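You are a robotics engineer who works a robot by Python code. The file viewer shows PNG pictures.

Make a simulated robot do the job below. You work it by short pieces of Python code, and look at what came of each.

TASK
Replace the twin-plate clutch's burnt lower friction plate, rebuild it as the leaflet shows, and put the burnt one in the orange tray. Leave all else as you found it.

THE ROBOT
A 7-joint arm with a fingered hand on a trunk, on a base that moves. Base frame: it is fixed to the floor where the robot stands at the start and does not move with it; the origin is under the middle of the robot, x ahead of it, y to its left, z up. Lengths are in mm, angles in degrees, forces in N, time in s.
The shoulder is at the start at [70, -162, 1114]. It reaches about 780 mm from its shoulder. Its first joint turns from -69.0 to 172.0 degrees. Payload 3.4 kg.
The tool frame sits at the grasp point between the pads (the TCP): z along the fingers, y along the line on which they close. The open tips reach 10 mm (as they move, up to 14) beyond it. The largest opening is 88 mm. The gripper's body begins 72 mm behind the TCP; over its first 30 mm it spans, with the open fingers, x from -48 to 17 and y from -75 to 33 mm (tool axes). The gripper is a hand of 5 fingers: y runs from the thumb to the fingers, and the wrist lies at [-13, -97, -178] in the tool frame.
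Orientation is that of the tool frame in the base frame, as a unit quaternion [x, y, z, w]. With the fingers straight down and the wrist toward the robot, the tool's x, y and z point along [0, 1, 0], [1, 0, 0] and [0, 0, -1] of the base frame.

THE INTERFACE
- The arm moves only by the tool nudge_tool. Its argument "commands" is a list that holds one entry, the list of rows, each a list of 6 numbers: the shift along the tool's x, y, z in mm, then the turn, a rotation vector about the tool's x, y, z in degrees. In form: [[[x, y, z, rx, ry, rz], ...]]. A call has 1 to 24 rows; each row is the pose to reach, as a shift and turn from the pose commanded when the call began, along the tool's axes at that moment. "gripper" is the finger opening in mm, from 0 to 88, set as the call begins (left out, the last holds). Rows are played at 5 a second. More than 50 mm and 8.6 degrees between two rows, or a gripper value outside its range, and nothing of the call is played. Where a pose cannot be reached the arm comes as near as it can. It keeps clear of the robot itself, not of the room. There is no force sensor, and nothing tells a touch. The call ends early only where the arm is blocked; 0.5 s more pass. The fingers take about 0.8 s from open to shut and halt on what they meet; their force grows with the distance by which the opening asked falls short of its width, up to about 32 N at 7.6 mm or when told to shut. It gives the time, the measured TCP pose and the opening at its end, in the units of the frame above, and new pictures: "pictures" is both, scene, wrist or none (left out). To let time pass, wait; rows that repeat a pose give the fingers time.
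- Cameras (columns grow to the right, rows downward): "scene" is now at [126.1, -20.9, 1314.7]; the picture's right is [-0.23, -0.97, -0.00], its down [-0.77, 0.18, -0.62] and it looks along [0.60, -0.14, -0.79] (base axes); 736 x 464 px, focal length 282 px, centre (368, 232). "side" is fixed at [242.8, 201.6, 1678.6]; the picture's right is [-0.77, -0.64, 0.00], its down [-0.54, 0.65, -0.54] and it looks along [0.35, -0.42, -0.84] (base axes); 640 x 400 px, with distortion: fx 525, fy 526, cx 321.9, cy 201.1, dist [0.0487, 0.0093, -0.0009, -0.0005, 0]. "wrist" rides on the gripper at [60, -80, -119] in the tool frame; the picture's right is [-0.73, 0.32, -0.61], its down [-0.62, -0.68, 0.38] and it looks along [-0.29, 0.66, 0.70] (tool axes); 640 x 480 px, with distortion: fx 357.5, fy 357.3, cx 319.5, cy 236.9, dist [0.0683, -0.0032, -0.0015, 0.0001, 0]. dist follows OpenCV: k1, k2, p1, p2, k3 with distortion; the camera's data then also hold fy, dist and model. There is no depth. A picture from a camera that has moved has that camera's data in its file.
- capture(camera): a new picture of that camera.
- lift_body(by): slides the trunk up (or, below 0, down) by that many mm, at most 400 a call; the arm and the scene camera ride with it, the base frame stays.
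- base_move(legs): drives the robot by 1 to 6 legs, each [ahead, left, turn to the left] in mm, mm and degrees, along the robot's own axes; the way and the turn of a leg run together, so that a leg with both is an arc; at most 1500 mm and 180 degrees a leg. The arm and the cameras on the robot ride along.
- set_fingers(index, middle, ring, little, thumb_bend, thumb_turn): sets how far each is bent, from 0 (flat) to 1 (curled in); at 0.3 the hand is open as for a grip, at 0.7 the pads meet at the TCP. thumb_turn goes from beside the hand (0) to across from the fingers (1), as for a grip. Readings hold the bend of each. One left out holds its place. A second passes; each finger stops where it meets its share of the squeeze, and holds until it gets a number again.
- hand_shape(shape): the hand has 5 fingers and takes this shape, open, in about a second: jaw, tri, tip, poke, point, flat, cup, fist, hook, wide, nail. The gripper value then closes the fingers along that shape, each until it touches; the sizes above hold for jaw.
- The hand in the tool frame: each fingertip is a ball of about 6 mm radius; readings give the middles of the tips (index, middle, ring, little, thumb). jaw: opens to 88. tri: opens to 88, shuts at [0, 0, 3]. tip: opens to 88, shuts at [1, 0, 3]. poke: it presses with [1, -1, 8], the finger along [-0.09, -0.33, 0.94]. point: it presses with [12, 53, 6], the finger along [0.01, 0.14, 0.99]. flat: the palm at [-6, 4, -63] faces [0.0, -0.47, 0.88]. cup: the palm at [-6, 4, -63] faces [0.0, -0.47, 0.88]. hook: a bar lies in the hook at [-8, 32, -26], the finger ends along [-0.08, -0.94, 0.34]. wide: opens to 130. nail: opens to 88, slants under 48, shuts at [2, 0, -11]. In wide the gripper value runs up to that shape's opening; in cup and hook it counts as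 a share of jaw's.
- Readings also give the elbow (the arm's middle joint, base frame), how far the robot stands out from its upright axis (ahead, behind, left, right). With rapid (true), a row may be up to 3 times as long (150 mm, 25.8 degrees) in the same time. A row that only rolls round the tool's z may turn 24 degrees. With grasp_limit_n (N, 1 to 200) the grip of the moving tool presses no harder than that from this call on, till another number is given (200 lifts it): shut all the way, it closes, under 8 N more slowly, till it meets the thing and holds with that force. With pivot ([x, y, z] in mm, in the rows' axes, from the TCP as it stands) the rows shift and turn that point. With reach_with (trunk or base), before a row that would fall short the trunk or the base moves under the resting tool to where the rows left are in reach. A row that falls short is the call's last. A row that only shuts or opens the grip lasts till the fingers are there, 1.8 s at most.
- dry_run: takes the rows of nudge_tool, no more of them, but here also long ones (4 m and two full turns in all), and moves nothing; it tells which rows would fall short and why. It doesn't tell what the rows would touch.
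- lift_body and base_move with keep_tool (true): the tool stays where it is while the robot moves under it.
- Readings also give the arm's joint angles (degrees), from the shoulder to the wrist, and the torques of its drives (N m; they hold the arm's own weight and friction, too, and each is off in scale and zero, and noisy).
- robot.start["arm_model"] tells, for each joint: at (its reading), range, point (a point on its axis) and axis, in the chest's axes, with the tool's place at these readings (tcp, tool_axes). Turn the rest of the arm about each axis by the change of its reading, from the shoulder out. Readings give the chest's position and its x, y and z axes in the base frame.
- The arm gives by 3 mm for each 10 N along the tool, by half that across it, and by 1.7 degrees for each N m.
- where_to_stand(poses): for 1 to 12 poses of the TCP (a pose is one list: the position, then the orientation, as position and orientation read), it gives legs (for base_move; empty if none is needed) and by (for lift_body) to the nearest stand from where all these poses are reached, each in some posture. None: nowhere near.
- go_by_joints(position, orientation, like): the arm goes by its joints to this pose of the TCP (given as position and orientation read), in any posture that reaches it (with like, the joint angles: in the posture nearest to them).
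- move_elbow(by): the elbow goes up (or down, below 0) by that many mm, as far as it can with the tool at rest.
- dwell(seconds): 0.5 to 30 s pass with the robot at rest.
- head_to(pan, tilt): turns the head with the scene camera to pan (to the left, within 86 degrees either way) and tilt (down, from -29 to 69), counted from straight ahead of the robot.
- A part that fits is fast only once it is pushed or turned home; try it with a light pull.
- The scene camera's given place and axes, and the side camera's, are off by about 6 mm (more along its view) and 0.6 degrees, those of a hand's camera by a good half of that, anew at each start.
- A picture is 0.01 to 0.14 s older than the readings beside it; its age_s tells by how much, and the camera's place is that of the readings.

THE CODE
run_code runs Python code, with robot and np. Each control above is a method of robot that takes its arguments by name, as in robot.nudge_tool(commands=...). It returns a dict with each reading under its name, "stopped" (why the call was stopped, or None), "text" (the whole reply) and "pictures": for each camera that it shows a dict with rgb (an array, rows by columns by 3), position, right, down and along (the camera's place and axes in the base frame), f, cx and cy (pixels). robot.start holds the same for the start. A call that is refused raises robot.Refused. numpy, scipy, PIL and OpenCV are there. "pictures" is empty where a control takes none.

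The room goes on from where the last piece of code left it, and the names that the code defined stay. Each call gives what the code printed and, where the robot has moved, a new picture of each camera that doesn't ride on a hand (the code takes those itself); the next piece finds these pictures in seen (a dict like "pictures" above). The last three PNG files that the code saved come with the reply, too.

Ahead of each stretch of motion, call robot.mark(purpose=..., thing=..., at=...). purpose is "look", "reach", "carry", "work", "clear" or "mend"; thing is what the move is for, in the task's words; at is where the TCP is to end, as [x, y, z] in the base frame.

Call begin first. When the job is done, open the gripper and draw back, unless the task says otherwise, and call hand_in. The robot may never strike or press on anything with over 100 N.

Request:
begin()

```text
The code runs in /workdir/runs/start0.
time: 0.0
position: [325.6, -440.0, 1123.5]
orientation: [0.707, 0.707, 0.001, -0.001]
finger_gap: 87.6
shape: jaw
bend: [0.3, 0.3, 0.3, 0.3, 0.3, 0.97]
fingertips: [[5.1, 49.2, 1.7], [-8.6, 50.0, 2.7], [-23.3, 50.0, 0.1], [-36.9, 48.4, -15.9], [-0.2, -49.8, 1.6]]
joint angles: [22.8, 146.9, -39.1, 108.8, -23.2, 40.7, 150.1]
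joint torques: [0.71, 6.71, 0.18, -3.27, 0.23, -0.44, -0.02]
elbow: [-4.0, -344.6, 1351.1]
trunk travel left (down, up): [-600.0, 340.0]
robot x, y, heading: [-2.9, -0.6, 0.0]
stands out: [390.0, 261.0, 261.0, 503.0]
chest position: [-0.2, -2.9, 1112.5]
chest axes: [[1.0, 0.0, 0.0004], [0.0, 1.0, 0.0022], [-0.0004, -0.0022, 1.0]]
head pan, tilt: [-13.2, 52.0]
at 0 s; pictures: scene, side
```

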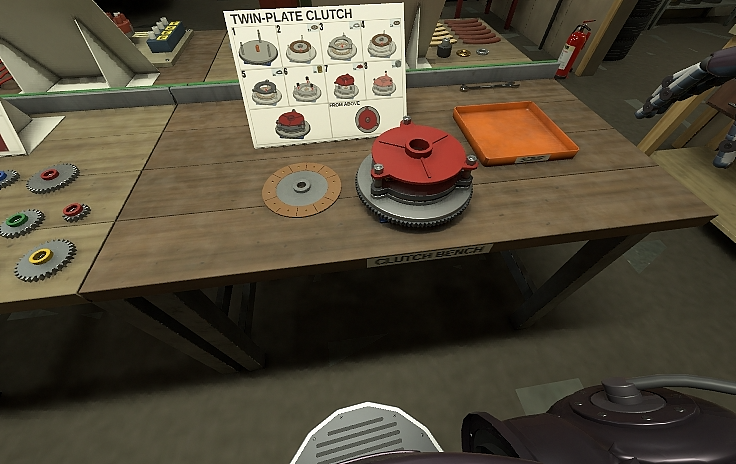

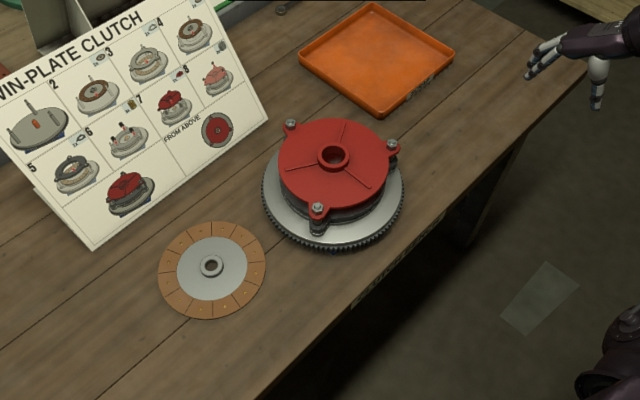

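```python
import cv2, os, json
from PIL import Image
print({k:v for k,v in robot.start.items() if k not in('pictures','text')})
P=robot.start['pictures']
for k in P: print(k,{a:b for a,b in P[k].items() if a!='rgb'})
def save(rgb,name,box=None,s=1):
    im=Image.fromarray(rgb)
    if box: im=im.crop(box)
    im=im.resize((int(im.width*s),int(im.height*s)),Image.LANCZOS); im.save(name)
save(P['side']['rgb'],'a.png',(0,0,280,260),4)
save(P['scene']['rgb'],'b.png',(215,0,415,155),6)
save(P['side']['rgb'],'c.png',(240,100,420,270),6)
print(os.getcwd())
```

```text
{'stopped': None, 'time': 0.0, 'position': [325.6, -440.0, 1123.5], 'orientation': [0.707, 0.707, 0.001, -0.001], 'finger_gap': 87.6, 'shape': 'jaw', 'bend': [0.3, 0.3, 0.3, 0.3, 0.3, 0.97], 'fingertips': [[5.1, 49.2, 1.7], [-8.6, 50.0, 2.7], [-23.3, 50.0, 0.1], [-36.9, 48.4, -15.9], [-0.2, -49.8, 1.6]], 'joint angles': [22.8, 146.9, -39.1, 108.8, -23.2, 40.7, 150.1], 'joint torques': [0.71, 6.71, 0.18, -3.27, 0.23, -0.44, -0.02], 'elbow': [-4.0, -344.6, 1351.1], 'trunk travel left (down, up)': [-600.0, 340.0], 'robot x, y, heading': [-2.9, -0.6, 0.0], 'stands out': [390.0, 261.0, 261.0, 503.0], 'chest position': [-0.2, -2.9, 1112.5], 'chest axes': [[1.0, 0.0, 0.0004], [0.0, 1.0, 0.0022], [-0.0004, -0.0022, 1.0]], 'head pan, tilt': [-13.2, 52.0], 'arm_model': {'at': [22.78, 146.89, -39.12, 108.79, -23.17, 40.69, 150.14], 'range': [[-66.0, 170.0], [-23.0, 147.0], [-147.0, 147.0], [2.0, 144.0], [-164.0, 164.0], [-81.0, 81.0], [-172.0, 172.0]], 'point': [[70.4, -92.7, 0.2], [70.4, -159.2, 0.3], [40.4, -209.7, 72.0], [-5.5, -342.5, 238.9], [69.4, -389.2, 237.5], [230.6, -446.9, 190.5], [263.7, -447.0, 146.5]], 'axis': [[0.0, -1.0, 0.0022], [-0.9221, -0.0008, -0.3869], [-0.3241, -0.5445, 0.7736], [0.4179, 0.6513, 0.6334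], [0.9079, -0.325, -0.2648], [0.3973, 0.8685, 0.2963], [0.6012, -0.0024, -0.7991]], 'slides': [False, False, False, False, False, False, False], 'tcp': [327.3, -434.9, 12.5], 'tool_axes': [[-0.0006, 1.0, -0.0035], [1.0, 0.0006, -0.0008], [-0.0008, -0.0035, -1.0]]}}
scene {'position': array([ 126.1,  -20.9, 1314.7]), 'right': array([-0.2289, -0.9734, -0.0022]), 'down': array([-0.7665,  0.1817, -0.616 ]), 'along': array([ 0.6001, -0.1393, -0.7877]), 'f': 282.0, 'cx': 368.0, 'cy': 232.0, 'age_s': 0.045}
wrist {'position': array([ 247. , -380.8, 1243.3]), 'right': array([ 0.3231, -0.7269,  0.606 ]), 'down': array([-0.6807, -0.6233, -0.3848]), 'along': array([ 0.6575, -0.2882, -0.6962]), 'f': 357.5, 'cx': 319.5, 'cy': 236.9, 'fy': 357.3, 'dist': array([ 0.0683, -0.0032, -0.0015,  0.0001,  0.    ]), 'model': 'radial', 'age_s': 0.048}
side {'position': array([ 242.8,  201.6, 1678.6]), 'right': array([-0.7707, -0.6372,  0.    ]), 'down': array([-0.5356,  0.6478, -0.5417]), 'along': array([ 0.3452, -0.4175, -0.8406]), 'f': 525.0, 'cx': 321.9, 'cy': 201.1, 'fy': 526.0, 'dist': array([ 0.0487,  0.0093, -0.0009, -0.0005,  0.    ]), 'model': 'radial', 'age_s': 0.103}
/workdir/runs/start0
at 0 s; pictures: a.png, b.png, c.png
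```

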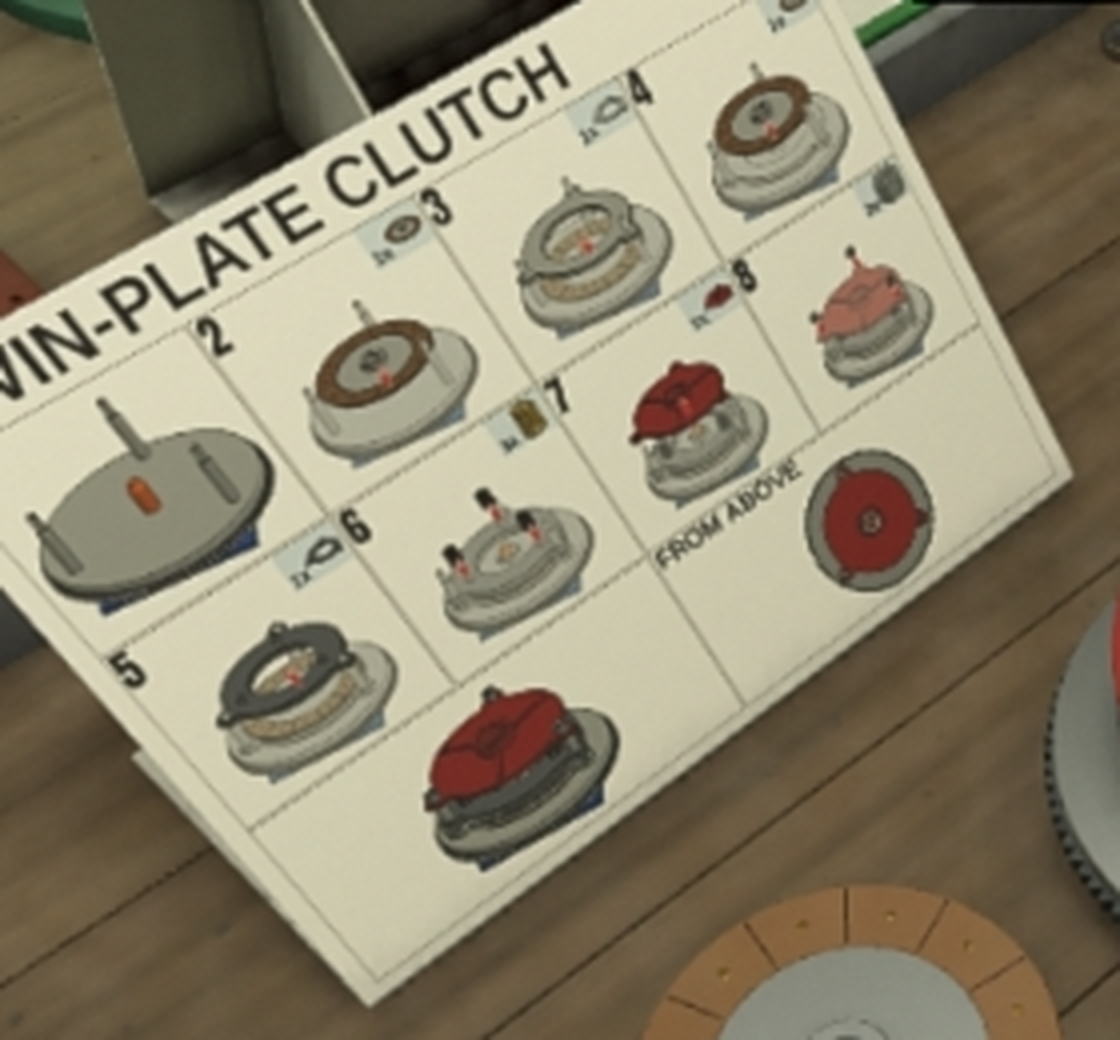

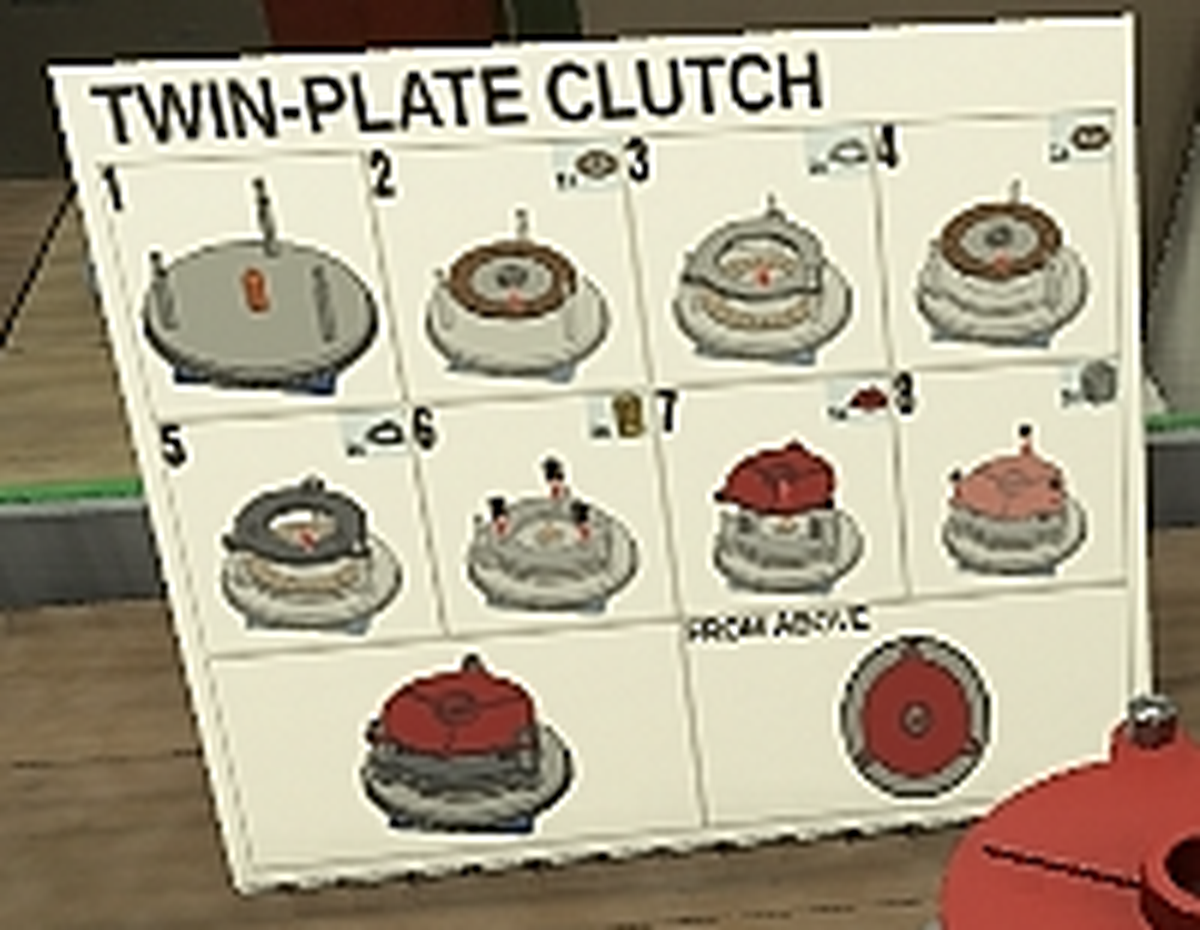

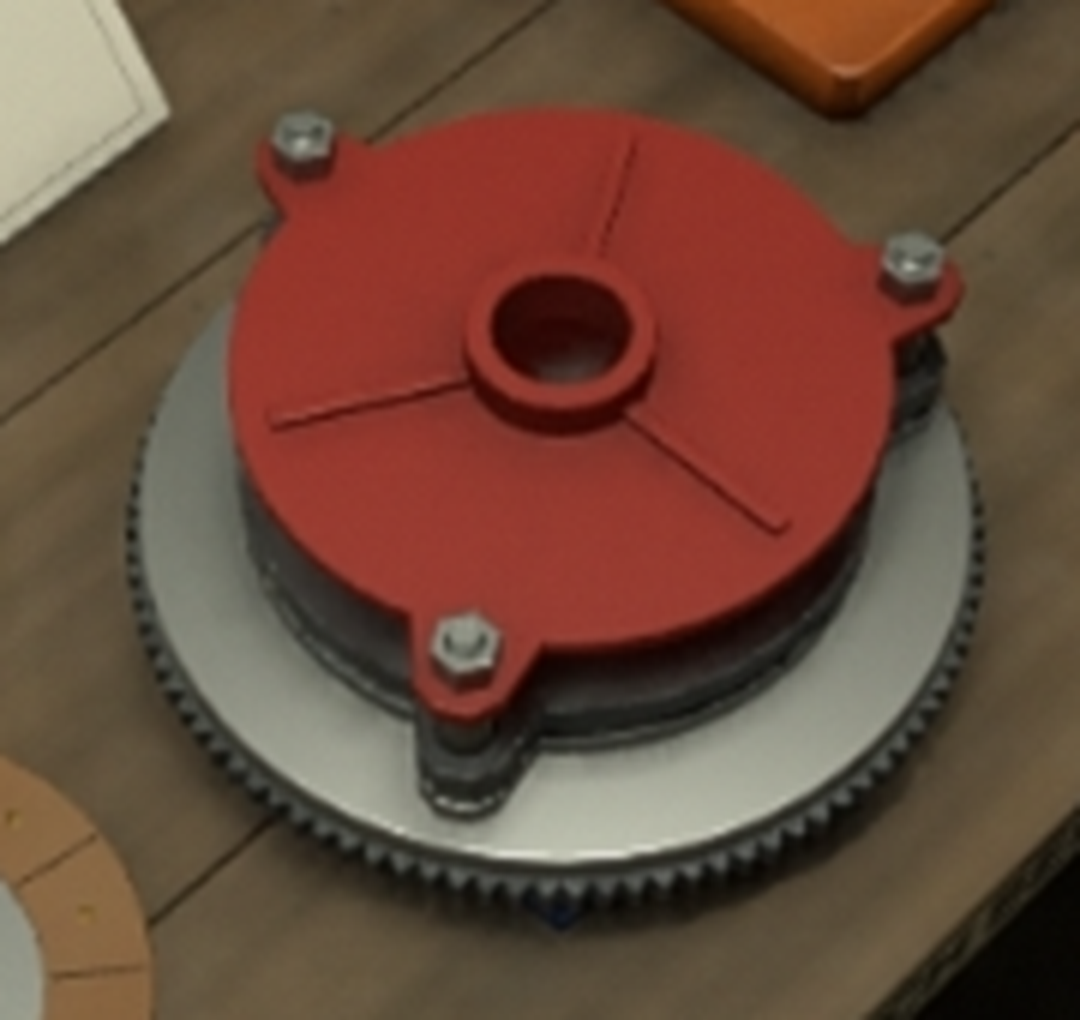

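```python
from scipy.spatial.transform import Rotation as Rot
from scipy.optimize import least_squares
def Kd(c):
    K=np.array([[c['f'],0,c['cx']],[0,c.get('fy',c['f']),c['cy']],[0,0,1.]]); return K,np.array(c.get('dist',np.zeros(5)),float)
def Rc(c):
    M=np.array([c['right'],c['down'],c['along']],float); U,_,Vt=np.linalg.svd(M); return U@Vt
def ray(c,uv):
    K,d=Kd(c); p=cv2.undistortPoints(np.array(uv,float).reshape(-1,1,2),K,d).reshape(-1,2)
    v=np.c_[p,np.ones(len(p))]@Rc(c); v/=np.linalg.norm(v,axis=1)[:,None]
    return v if np.ndim(uv)>1 else v[0]
def proj(c,X):
    K,d=Kd(c); X=np.array(X,float); Y=(X.reshape(-1,3)-c['position'])@Rc(c).T
    p=cv2.projectPoints(Y,np.zeros(3),np.zeros(3),K,d)[0].reshape(-1,2)
    return p if X.ndim>1 else p[0]
def onz(c,uv,z):
    v=ray(c,uv); t=(z-c['position'][2])/v[...,2]; return c['position']+v*np.asarray(t)[...,None]
def tri(obs):
    A=np.zeros((3,3));b=np.zeros(3)
    for c,uv in obs:
        v=ray(c,uv);M=np.eye(3)-np.outer(v,v);A+=M;b+=M@c['position']
    X=np.linalg.solve(A,b)
    return X,[np.round(proj(c,X)-uv,1) for c,uv in obs]
np.set_printoptions(precision=2,suppress=True,linewidth=150)
save(P['wrist']['rgb'],'a.png',None,2)
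save(P['scene']['rgb'],'b.png',(345,105,495,240),8)
save(P['scene']['rgb'],'c.png',(430,60,600,180),6)
```

```text
at 0 s; pictures: a.png, b.png, c.png
```

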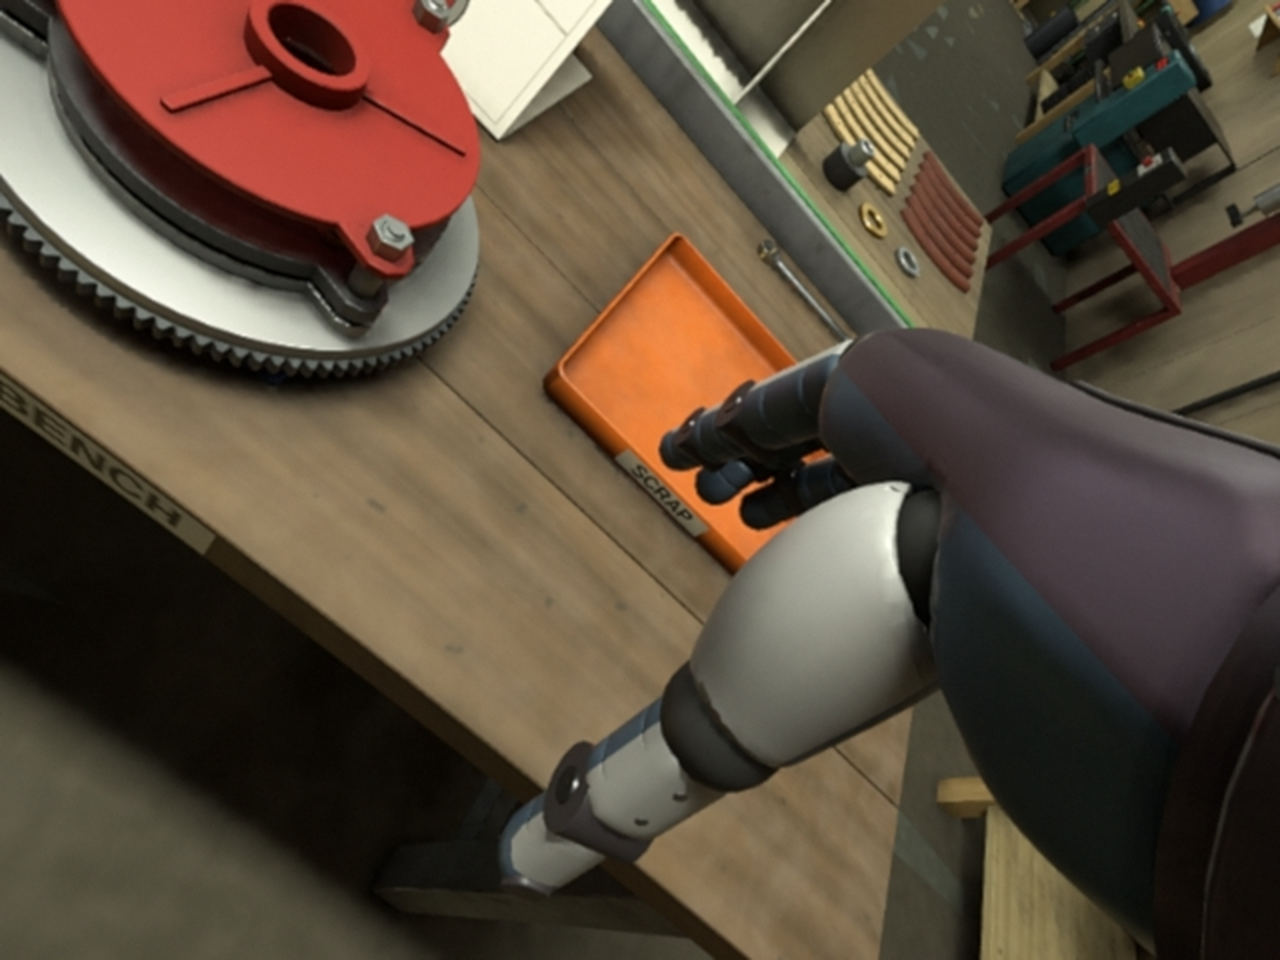

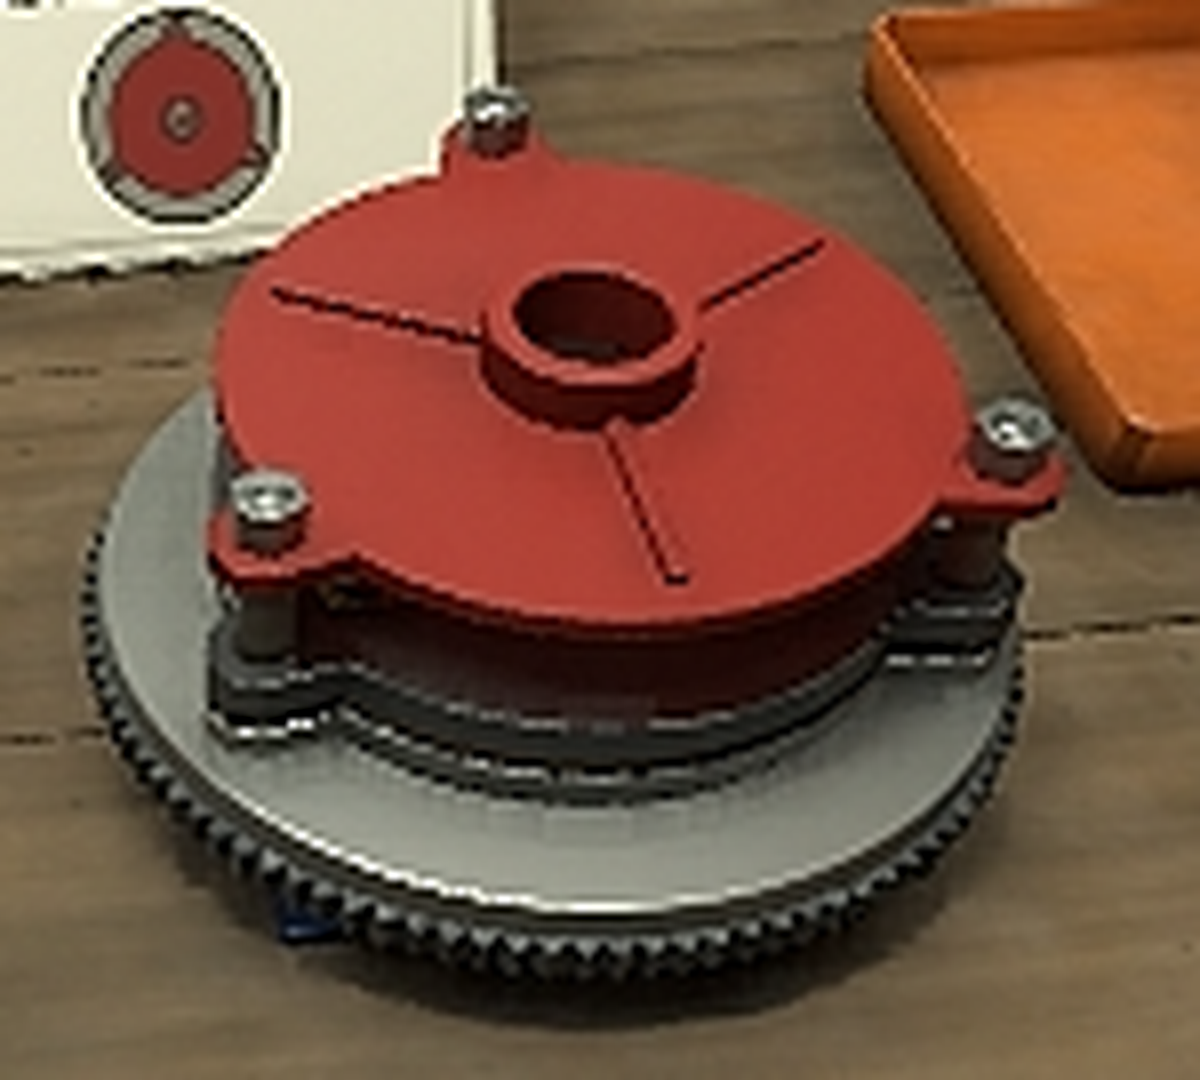

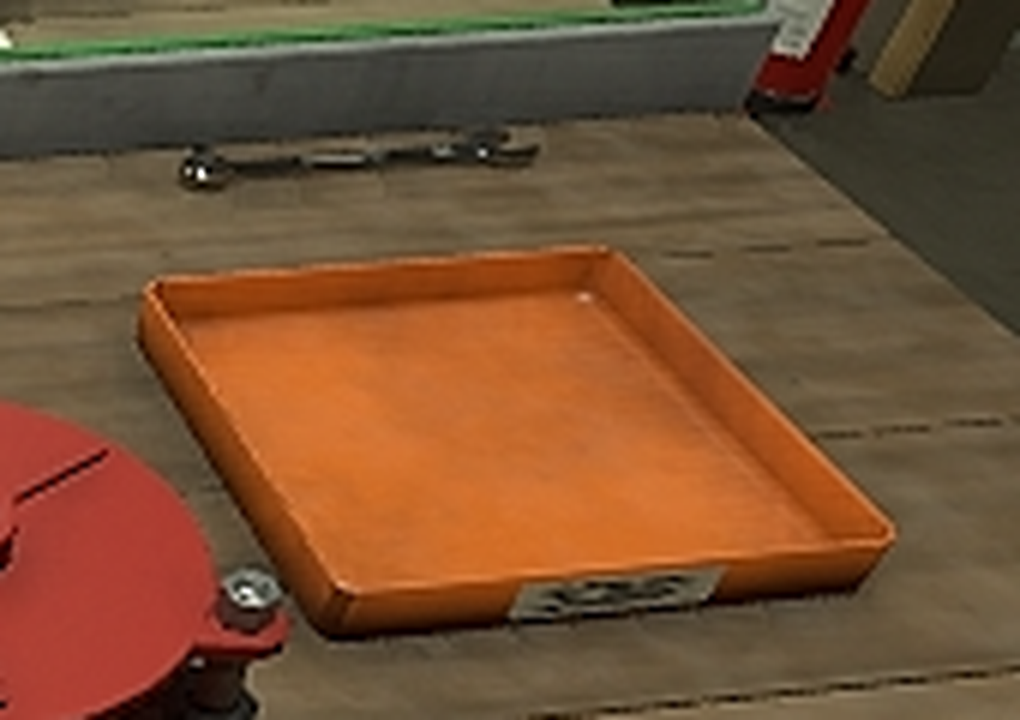

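```python
def cp(uv,box,s): return np.array([box[0]+(uv[0]+.5)/s-.5,box[1]+(uv[1]+.5)/s-.5])
S,D,W=P['scene'],P['side'],P['wrist']
sd=lambda *uv:cp(uv,(240,100),6); sc=lambda *uv:cp(uv,(345,105),8); wr=lambda *uv:cp(uv,(0,0),2); st=lambda *uv:cp(uv,(430,60),6)
pts={'A':[(D,sd(303,135)),(S,sc(495,105)),(W,wr(435,5))],'B':[(D,sd(913,258)),(S,sc(1014,425)),(W,wr(391,234))],'C':[(D,sd(466,642)),(S,sc(268,495))],
'hub':[(D,sd(561,331)),(S,sc(595,320)),(W,wr(311,38))],
'trFL':[(D,(300,52)),(S,st(150,286)),(W,wr(678,236))],'trNL':[(D,(381,111)),(S,st(342,590)),(W,wr(556,368))],
'trNR':[(D,(454,54)),(S,st(893,535))],'trFR':[(D,(374,2)),(S,st(608,250))],
'plate':[(D,(211,264)),(S,(301.5,184.5))],'leafBL':[(D,(92.5,251)),(S,cp((245,893),(215,0),6))],
'rib':[(D,sd(783,527)),(S,sc(678,578)),(W,wr(167,104))]}
for k,v in pts.items(): print(k,*tri(v))
save(D['rgb'],'a.png',(140,200,290,335),7)
save(S['rgb'],'b.png',(250,150,355,230),10)
save(W['rgb'],'c.png',(0,0,260,210),5)
```

```text
A [ 686.06 -243.28  970.33] [array([-0.9, -1.1]), array([0.9, 0.6]), array([-1.8, -0.9])]
B [ 519.42 -320.86  969.45] [array([-0.7, -0.8]), array([0.7, 0.8]), array([-1., -1.])]
C [ 530.21 -134.44  976.5 ] [array([-0.,  0.]), array([ 0., -0.])]
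hub [ 579.53 -233.65  973.46] [array([-0.7, -1.1]), array([0.5, 0.5]), array([-1.9, -0.4])]
trFL [ 856.88 -461.6   880.13] [array([-1.2,  0.6]), array([1.4, 0. ]), array([-0.2, -0.7])]
trNL [ 617.16 -437.8   878.77] [array([-0.6,  0.6]), array([ 0.7, -0.3]), array([-0.1, -0. ])]
trNR [ 588.55 -668.26  885.99] [array([ 0.4, -0.2]), array([-0.4,  0.1])]
trFR [ 826.44 -692.55  887.48] [array([-0.9,  0.9]), array([ 1.1, -0.5])]
plate [640.24  17.55 866.63] [array([-0.1,  0.5]), array([ 0.3, -0.2])]
leafBL [821.31 127.02 857.43] [array([-0.,  0.]), array([ 0., -0.])]
rib [ 496.11 -227.    960.7 ] [array([-1.2, -1.1]), array([0.8, 0.4]), array([-3. , -0.2])]
at 0 s; pictures: a.png, b.png, c.png
```

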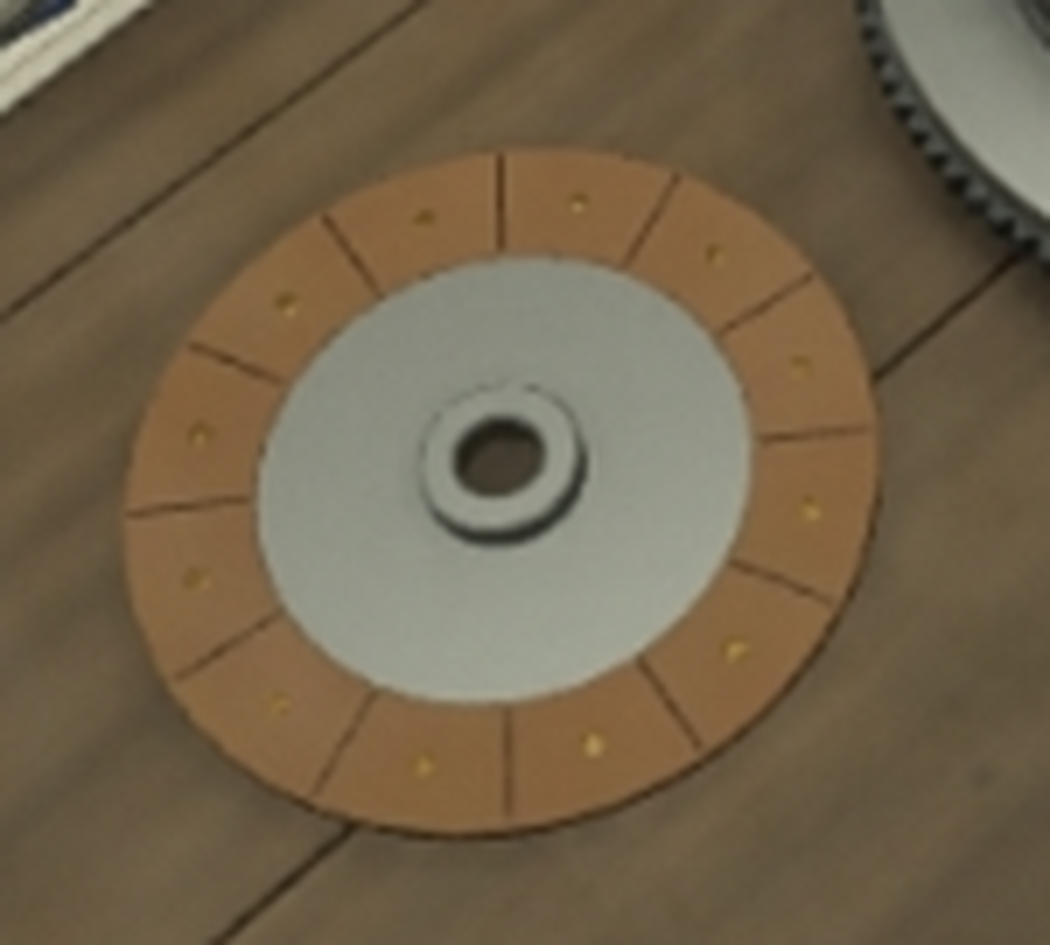

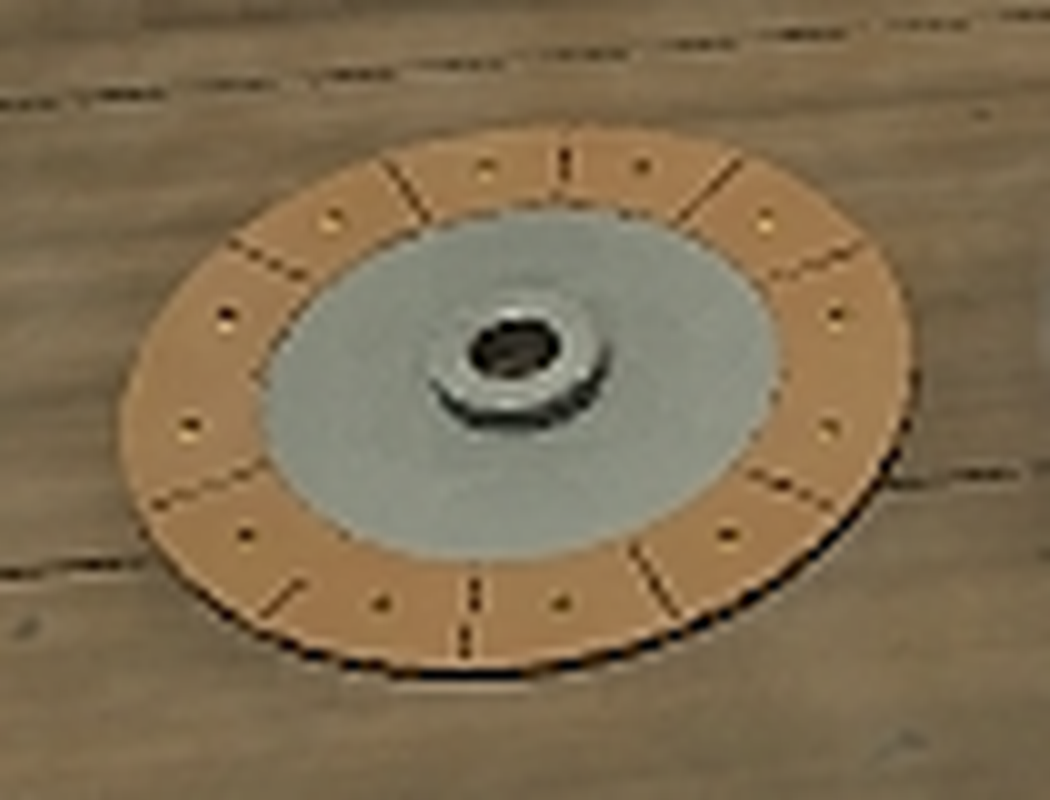

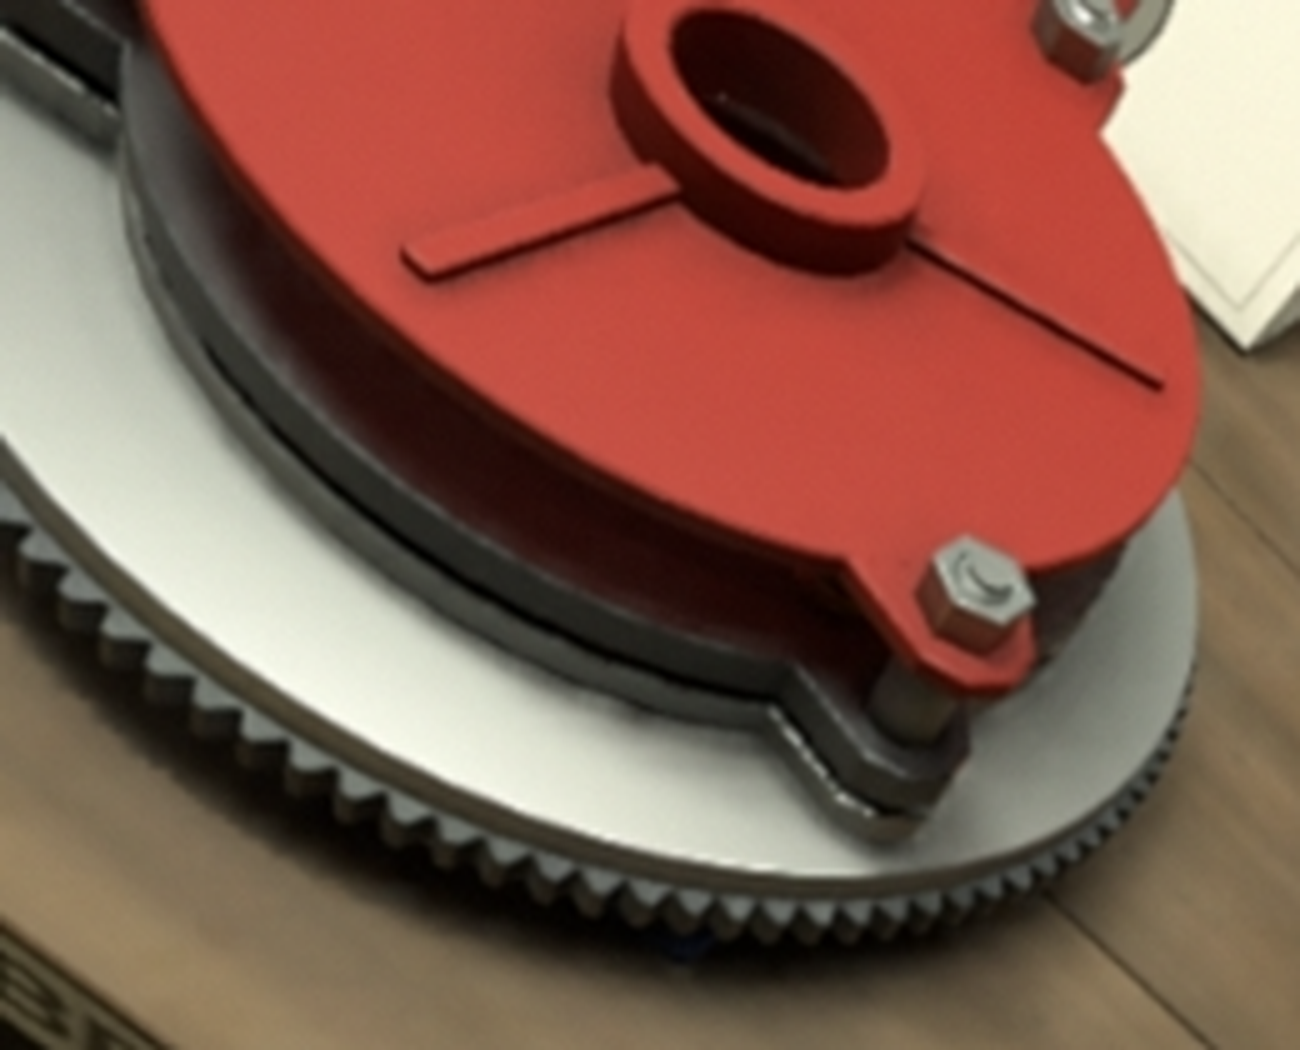

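```python
def topview(c,z,x0,x1,y0,y1,s=1.0):
    xs=np.arange(x1,x0,-1/s); ys=np.arange(y1,y0,-1/s)
    X,Y=np.meshgrid(xs,ys,indexing='ij'); Pn=np.stack([X,Y,np.full_like(X,z)],-1).reshape(-1,3)
    K,d=Kd(c); Q=(Pn-c['position'])@Rc(c).T; x=Q[:,0]/Q[:,2]; y=Q[:,1]/Q[:,2]; r2=x*x+y*y
    f=1+d[0]*r2+d[1]*r2**2+d[4]*r2**3
    u=K[0,0]*(x*f+2*d[2]*x*y+d[3]*(r2+2*x*x))+K[0,2]; v=K[1,1]*(y*f+d[2]*(r2+2*y*y)+2*d[3]*x*y)+K[1,2]
    bad=(Q[:,2]<1)|(r2>4); u[bad]=-9; v[bad]=-9
    return cv2.remap(c['rgb'],u.reshape(X.shape).astype('f4'),v.reshape(X.shape).astype('f4'),cv2.INTER_CUBIC)
def grid(im,x0,x1,y0,y1,s,step):
    im=im.copy()
    for x in np.arange(np.ceil(x0/step)*step,x1,step):
        r=int(round((x1-x)*s)); ov=im.copy(); cv2.line(ov,(0,r),(im.shape[1],r),(0,255,255),1); im=cv2.addWeighted(ov,.35,im,.65,0); cv2.putText(im,'%d'%x,(2,r-2),0,.45,(255,255,0),1)
    for y in np.arange(np.ceil(y0/step)*step,y1,step):
        r=int(round((y1-y)*s)); ov=im.copy(); cv2.line(ov,(r,0),(r,im.shape[0]),(0,255,255),1); im=cv2.addWeighted(ov,.35,im,.65,0); cv2.putText(im,'%d'%y,(r+2,12),0,.45,(255,255,0),1)
    return im
Image.fromarray(grid(topview(S,856,200,1100,-950,600,.9),200,1100,-950,600,.9,100)).save('a.png')
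AM=robot.start['arm_model']; q0=np.array(AM['at']); AP=np.array(AM['point']); AA=np.array(AM['axis']); AA/=np.linalg.norm(AA,axis=1)[:,None]; RG=np.array(AM['range'])
T0=np.array(AM['tcp']); R0=np.array(AM['tool_axes']).T
def fk(q,jac=False):
    R=np.eye(3); t=np.zeros(3); ax=[];pp=[]
    for i in range(7):
        ax.append(R@AA[i]); pp.append(R@AP[i]+t)
        Ri=Rot.from_rotvec(AA[i]*np.radians(q[i]-q0[i])).as_matrix()
        t=R@(AP[i]-Ri@AP[i])+t; R=R@Ri
    p=R@T0+t; Rt=R@R0
    if jac:
        J=np.array([np.r_[np.cross(a,p-b),a*200] for a,b in zip(ax,pp)]).T*np.pi/180
        return p,Rt,J,pp
    return p,Rt
def Rdown(yaw):  # yaw: heading of tool y
    c,s=np.cos(np.radians(yaw)),np.sin(np.radians(yaw))
    return np.array([[-s,c,0],[c,s,0],[0,0,-1.]]).T
def ik(p,R,q,it=60):
    q=np.array(q,float); mid=RG.mean(1); hw=(RG[:,1]-RG[:,0])/2
    for k in range(it):
        pp,Rt,J,_=fk(q,True); e=np.r_[p-pp,200*Rot.from_matrix(R@Rt.T).as_rotvec()]
        free=np.ones(7)
        for _ in range(3):
            Jf=J*free; Ji=Jf.T@np.linalg.inv(Jf@Jf.T+.01*np.eye(6))
            g=-3*((q-mid)/hw)**5*free*(k<it-8)
            dq=Ji@e+(np.eye(7)-Ji@Jf)@g
            hit=((q>=RG[:,1]-1e-6)&(dq>0))|((q<=RG[:,0]+1e-6)&(dq<0))
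            if not (hit&(free>0)).any(): break
            free[hit]=0
        dq*=min(1,15/max(1e-9,abs(dq).max())); q=np.clip(q+dq,RG[:,0],RG[:,1])
        if np.linalg.norm(e)<.2 and k>8: break
    return q,np.linalg.norm(e)
def yawrange(p,chest,y0=20):
    p=np.array(p)-chest; q,e=ik(p,Rdown(y0),q0,120)
    if e>2: return None
    out=[]
    for sg in(-1,1):
        qq=q.copy(); y=y0
        while abs(y-y0)<220:
            q2,e=ik(p,Rdown(y+10*sg),qq,25)
            if e>2: break
            qq=q2;y+=10*sg
        out.append(y)
    return out
import time; t=time.time()
for ch in ([0,0,1112],[0,0,1250],[100,0,1112],[100,0,1250],[100,0,1400]):
    print(ch,[yawrange(p,np.array(ch)) for p in ([686,-243,970],[519,-321,970],[530,-134,970],[640,17,865],[720,-560,870],[600,250,865],[490,-560,865])])
print(time.time()-t)
```

```text
[0, 0, 1112] [None, [10, 90], None, None, None, None, None]
[0, 0, 1250] [None, [-70, 60], [20, 50], None, None, None, None]
[100, 0, 1112] [[20, 80], [-110, 120], None, None, None, None, [-150, 50]]
[100, 0, 1250] [[-10, 30], [-130, 150], [-10, 110], None, None, None, [-10, 40]]
[100, 0, 1400] [None, None, None, None, None, None, None]
8.68536376953125
at 0 s; pictures: a.png
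```

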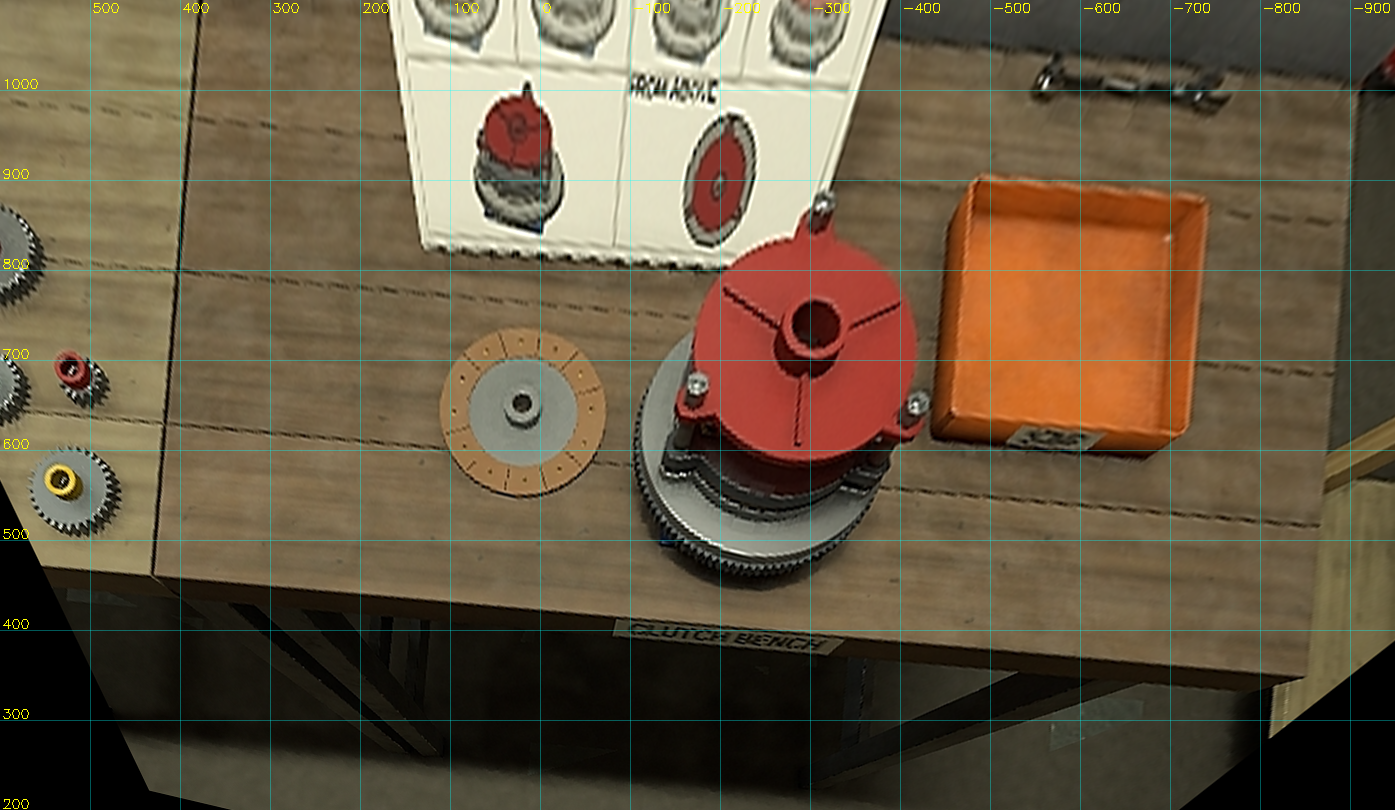

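```python
import warnings; warnings.filterwarnings('ignore')
_,Rz,_,ppz=fk(np.zeros(7),True); pz,_=fk(np.zeros(7))
def axes_at(q):
    R=np.eye(3);ax=[]
    for i in range(7):
        ax.append(R@AA[i]); R=R@Rot.from_rotvec(AA[i]*np.radians(q[i]-q0[i])).as_matrix()
    return np.array(ax)
AZ=axes_at(np.zeros(7)); print(AZ, np.array(ppz), pz, Rz)
SH=np.array(ppz[1]); WZ=np.array(ppz[5]); EZ=np.array(ppz[3]); Wt=Rz.T@(WZ-pz); print(Wt)
def ortho3(a,b):
    a=a/np.linalg.norm(a); b=b-a*(a@b); b/=np.linalg.norm(b); return np.array([a,b,np.cross(a,b)]).T
q4s=np.linspace(RG[3,0],RG[3,1],300); W4=Rot.from_rotvec(np.outer(np.radians(q4s),AZ[3])).apply(WZ-EZ)+EZ-SH; D4=np.linalg.norm(W4,axis=1); i4=D4.argmax(); print(D4.max(),q4s[i4],D4[-1])
Bs=ortho3(AZ[0],AZ[1]); Bw=ortho3(AZ[4],AZ[5]); sg3=np.sign(AZ[2]@Bs[:,2]); sg7=np.sign(AZ[6]@Bw[:,0]); print(AZ[2]@Bs,AZ[6]@Bw)
wrap=lambda a:(a+180)%360-180
def allik(p,R,psis=np.arange(0,360,6.)):
    w=p+R@Wt-SH; d=np.linalg.norm(w)
    if d>D4.max() or d<D4[-1]: return np.zeros((0,7)),np.zeros((0,3))
    q4=np.interp(d,D4[i4:][::-1],q4s[i4:][::-1]); R4=Rot.from_rotvec(np.radians(q4)*AZ[3]); w0=R4.apply(WZ-EZ)+EZ-SH
    Ra=Rot.from_matrix(ortho3(w,np.array([0,0,-1.]))@ortho3(w0,EZ-SH).T)
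    Ru=Rot.from_rotvec(np.outer(np.radians(psis),w/d))*Ra
    el=Ru.apply(EZ-SH)+SH
    e=(Rot.from_matrix(Bs.T)*Ru*Rot.from_matrix(Bs)).as_euler('XYZ',degrees=True)
    Rw=(Ru*R4).inv()*Rot.from_matrix(R@Rz.T)
    f=(Rot.from_matrix(Bw.T)*Rw*Rot.from_matrix(Bw)).as_euler('XYX',degrees=True)
    out=[];E=[]
    for e_ in (e,np.c_[wrap(e[:,0]+180),wrap(180-e[:,1]),wrap(e[:,2]+180)]):
        for f_ in (f,np.c_[wrap(f[:,0]+180),-f[:,1],wrap(f[:,2]+180)]):
            out.append(np.c_[e_[:,0],e_[:,1],sg3*e_[:,2],np.full(len(e),q4),f_[:,0],f_[:,1],sg7*f_[:,2]]);E.append(el)
    Q=np.vstack(out);E=np.vstack(E); ok=((Q>=RG[:,0])&(Q<=RG[:,1])).all(1)
    return Q[ok],E[ok]
Q,E=allik(T0,R0); print(len(Q)); print(Q[::3]); print([np.round(fk(q)[0]-T0,1) for q in Q[::8]])
Q,E=allik(np.array([686,-243,970])-[100,0,1200],Rdown(20)); print(Q[::2])
```

```text
[[ 0. -1.  0.]
 [-1.  0.  0.]
 [-0. -0. -1.]
 [-0. -1.  0.]
 [-0. -0. -1.]
 [-0. -1.  0.]
 [-0. -0. -1.]] [[  70.4   -92.7     0.2 ]
 [  70.38 -159.2     0.3 ]
 [  70.39 -159.37  -92.38]
 [  98.82 -159.92 -308.69]
 [  70.29 -160.11 -392.24]
 [  70.24 -160.53 -569.78]
 [  70.24 -160.69 -624.84]] [  40.51 -148.5  -770.15] [[ 0.   0.8 -0.6]
 [ 1.  -0.  -0. ]
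 [-0.  -0.6 -0.8]]
[ -12.51  -96.87 -177.87]
572.955052990196 11.498327759197325 234.86614899986685
[ 0. -0.  1.] [ 1.  0. -0.]
26
[[ 144.46    0.89   94.04  108.8    74.65   80.48   72.13]
 [ 157.73    3.19  105.54  108.8    63.99   65.85   77.88]
 [ 144.46    0.89   94.04  108.8  -105.35  -80.48 -107.87]
 [ 157.73    3.19  105.54  108.8  -116.01  -65.85 -102.12]
 [  23.34  146.32  -38.77  108.8   -24.58   41.04  151.36]
 [  33.54  135.39  -33.27  108.8   -46.14   50.17  169.21]
 [  30.11  139.11  -34.91  108.8   140.23  -46.62  -15.89]
 [  40.7   127.76  -30.68  108.8   123.21  -58.33   -2.8 ]
 [  53.49  116.05  -29.62  108.8   110.94  -72.26    5.01]]
[array([0. , 0.1, 0.1]), array([-0. ,  0.1,  0. ]), array([-0., -0., -0.]), array([ 0., -0., -0.])]
[[  88.65  -22.83   98.45   88.04  128.53   80.13   88.27]
 [  96.65  -20.9   110.67   88.04  121.76   72.81   82.98]
 [ 103.92  -17.47  122.3    88.04  115.41   64.95   78.39]
 [ 110.2   -12.77  133.18   88.04  109.31   56.67   74.5 ]
 [ 115.38   -7.04  143.3    88.04  103.24   48.08   71.33]
 [ 110.48   49.59 -133.72   88.04  -86.76   27.34 -161.11]
 [ 100.33   54.01 -116.49   88.04  -94.59   36.28 -161.31]
 [  87.45   56.21  -96.68   88.04 -101.17   45.15 -163.19]
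 [  73.75   55.72  -76.07   88.04 -107.3    53.82 -166.08]
 [  61.71   52.66  -57.06   88.04 -113.36   62.21 -169.74]
 [  88.65  -22.83   98.45   88.04  -51.47  -80.13  -91.73]
 [  96.65  -20.9   110.67   88.04  -58.24  -72.81  -97.02]
 [ 103.92  -17.47  122.3    88.04  -64.59  -64.95 -101.61]
 [ 110.2   -12.77  133.18   88.04  -70.69  -56.67 -105.5 ]
 [ 115.38   -7.04  143.3    88.04  -76.76  -48.08 -108.67]
 [ 110.48   49.59 -133.72   88.04   93.24  -27.34   18.89]
 [ 100.33   54.01 -116.49   88.04   85.41  -36.28   18.69]
 [  87.45   56.21  -96.68   88.04   78.83  -45.15   16.81]
 [  73.75   55.72  -76.07   88.04   72.7   -53.82   13.92]
 [  61.71   52.66  -57.06   88.04   66.64  -62.21   10.26]
 [  52.68   47.61  -40.88   88.04   60.4   -70.22    5.91]
 [  46.66   41.25  -27.42   88.04   53.79  -77.74    0.85]
 [ -59.99  139.74   25.64   88.04  -66.51   14.26 -169.83]
 [ -65.63  133.24   38.77   88.04  -81.81   22.88 -162.16]
 [ -58.09  143.28   19.85   88.04  127.97  -10.4    -0.56]
 [ -62.47  136.37   31.92   88.04  104.53  -18.5    15.34]]
at 0 s; pictures: none, as the robot has not moved
```

```python
def feas(p,R,chest,head=0,br=-1,m=4):
    Rh=Rot.from_euler('z',head,degrees=True).as_matrix()
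    Q,E=allik(Rh.T@(np.array(p,float)-chest),Rh.T@R,np.arange(0,360,8.))
    if not len(Q): return Q,E,np.zeros(0)
    mg=np.minimum(Q-RG[:,0],RG[:,1]-Q).min(1)
    ok=(mg>m)&(Q[:,5]*br>0)&(Q[:,2]<30)&(Q[:,1]>5)&(Q[:,0]>0)
    return Q[ok],E[ok],mg[ok]
yaws=np.arange(-120,200,10)
def line(p,chest,head=0): return ''.join('#' if len(feas(p,Rdown(y),np.array(chest,float),head)[0]) else '.' for y in yaws)
tg={'A':[686,-243,965],'B':[519,-321,965],'C':[530,-134,965],'ctr_hi':[579,-233,1030],'ctr_lo':[579,-233,900],'new':[640,17,865],'tray':[700,-560,875],'left':[560,230,870],'right':[490,-520,865],'front':[470,0,865]}
print(' '*8,''.join('|' if y%90==0 else ' ' for y in yaws))
t=time.time()
for ch in ([110,0,1112],[110,0,1200],[110,0,1280],[110,100,1200]):
    print(ch)
    for k,p in tg.items(): print('%8s'%k,line(p,ch))
print(time.time()-t)
```

```text
|        |        |        | 
[110, 0, 1112]
       A .....################...........
       B ...........###########..........
       C .....######################.....
  ctr_hi .........##############.........
  ctr_lo ........#################.......
     new ..........###############.......
    tray .....######.....................
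    left ................................
   right .....##############.............
   front .................###############
[110, 0, 1200]
       A ....##################..........
       B .........###.###.######.........
       C .......#####################....
  ctr_hi ........################........
  ctr_lo ......####################......
     new ..........###############.......
    tray ................................
    left ................................
   right #.#####.######.####.............
   front .............###################
[110, 0, 1280]
       A ...###################..........
       B .......###################......
       C ..........######################
  ctr_hi ........#################.......
  ctr_lo ..#..######################.....
     new ..........##############........
    tray ................................
    left ................................
   right ##################..............
   front .............###################
[110, 100, 1200]
       A ....################............
       B ........#############...........
       C ..........#################.....
  ctr_hi .........#############..........
  ctr_lo ......#################.........
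     new ......###################.......
    tray ................................
    left ..............###########.......
   right ##############..................
   front ##...........###################
3.822922468185425
at 0 s; pictures: none, as the robot has not moved
```

```python
tg={'A':[686,-243,965],'B':[519,-321,965],'C':[530,-134,965],'ctr_hi':[579,-233,1020],'ctr_lo':[579,-233,900],'new':[640,17,865],'tray':[710,-560,870],'left':[550,215,870],'right':[490,-500,865],'right2':[475,-720,865],'front':[480,-30,865]}
print(' '*8,''.join('|' if y%90==0 else ' ' for y in yaws))
for chs in ([([140,0,1130],0),([140,0,1200],0),([140,-40,1200],0)],[([140,0,1130],15),([140,0,1200],15),([140,-60,1200],15)],[([170,0,1130],0),([170,0,1200],0),([170,0,1260],0)]):
    print(chs)
    for k,p in tg.items(): print('%8s'%k,' | '.join(line(p,ch,h) for ch,h in chs))
save(S['rgb'],'a.png',None,2)
save(np.clip(255*(S['rgb']/255.)**.45,0,255).astype('u1'),'b.png',(0,200,736,464),2)
```

```text
|        |        |        | 
[([140, 0, 1130], 0), ([140, 0, 1200], 0), ([140, -40, 1200], 0)]
       A ......################.......... | ....#.#################......... | .....##################.........
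       B ..........###########........... | ..........##############........ | .............############.......
       C ....####........############.... | ........#.......###############. | .......###......###############.
  ctr_hi ..........#############......... | ..........###############....... | ........##################......
  ctr_lo .........#################...... | .........##################..... | ........####################....
     new ..........#################..... | ..........################...... | ...........##############.......
    tray ....########.................... | ......####...................... | ....#########...................
    left ................................ | ................................ | ................................
   right ....##############.#............ | ....#.##############............ | .....#.###############..........
  right2 ###########..................... | .########....................... | ######..####....................
   front ...................############# | ..............################## | ..............##################
[([140, 0, 1130], 15), ([140, 0, 1200], 15), ([140, -60, 1200], 15)]
       A .........#############.......... | ........###############......... | ........################........
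       B ............############........ | ...........##############....... | ..............###########.......
       C ..................########...... | ..................##.########... | ...................#############
  ctr_hi .........#############.......... | ............##########.......... | ..............###########.......
  ctr_lo ...........##########.##........ | ..........#.########.######..... | ...........####...##########.#..
     new .......#####################.... | ......#######################... | .........###################....
    tray ...#########.................... | ....#######..................... | .#############..................
    left ...............#############.... | ...............############..... | .................#######........
   right ####################............ | ####################............ | ..#####################.........
  right2 ##########...................... | .########....................... | ############....................
   front #####................########### | #####..............############# | #.................##############
[([170, 0, 1130], 0), ([170, 0, 1200], 0), ([170, 0, 1260], 0)]
       A .......################......... | ......##################........ | ...#.###################........
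       B .............########........... | ............###########......... | ..........#########.######......
       C .....#............###########... | ..................############## | ###.............################
  ctr_hi ...........#############........ | ............#############....... | ..........################......
  ctr_lo ..........################...... | .........###################.... | .........#######################
     new ..........##################.... | ..........##################.... | ...........################.....
    tray ..###########................... | ...#########.................... | .....#####......................
    left ................................ | ................................ | ................................
   right ....################............ | ....##############.##........... | #######.#######..####...........
  right2 ###########..................... | ##########...................... | ..######........................
   front ....................############ | ..................############## | ...............#################
at 0 s; pictures: a.png, b.png
```

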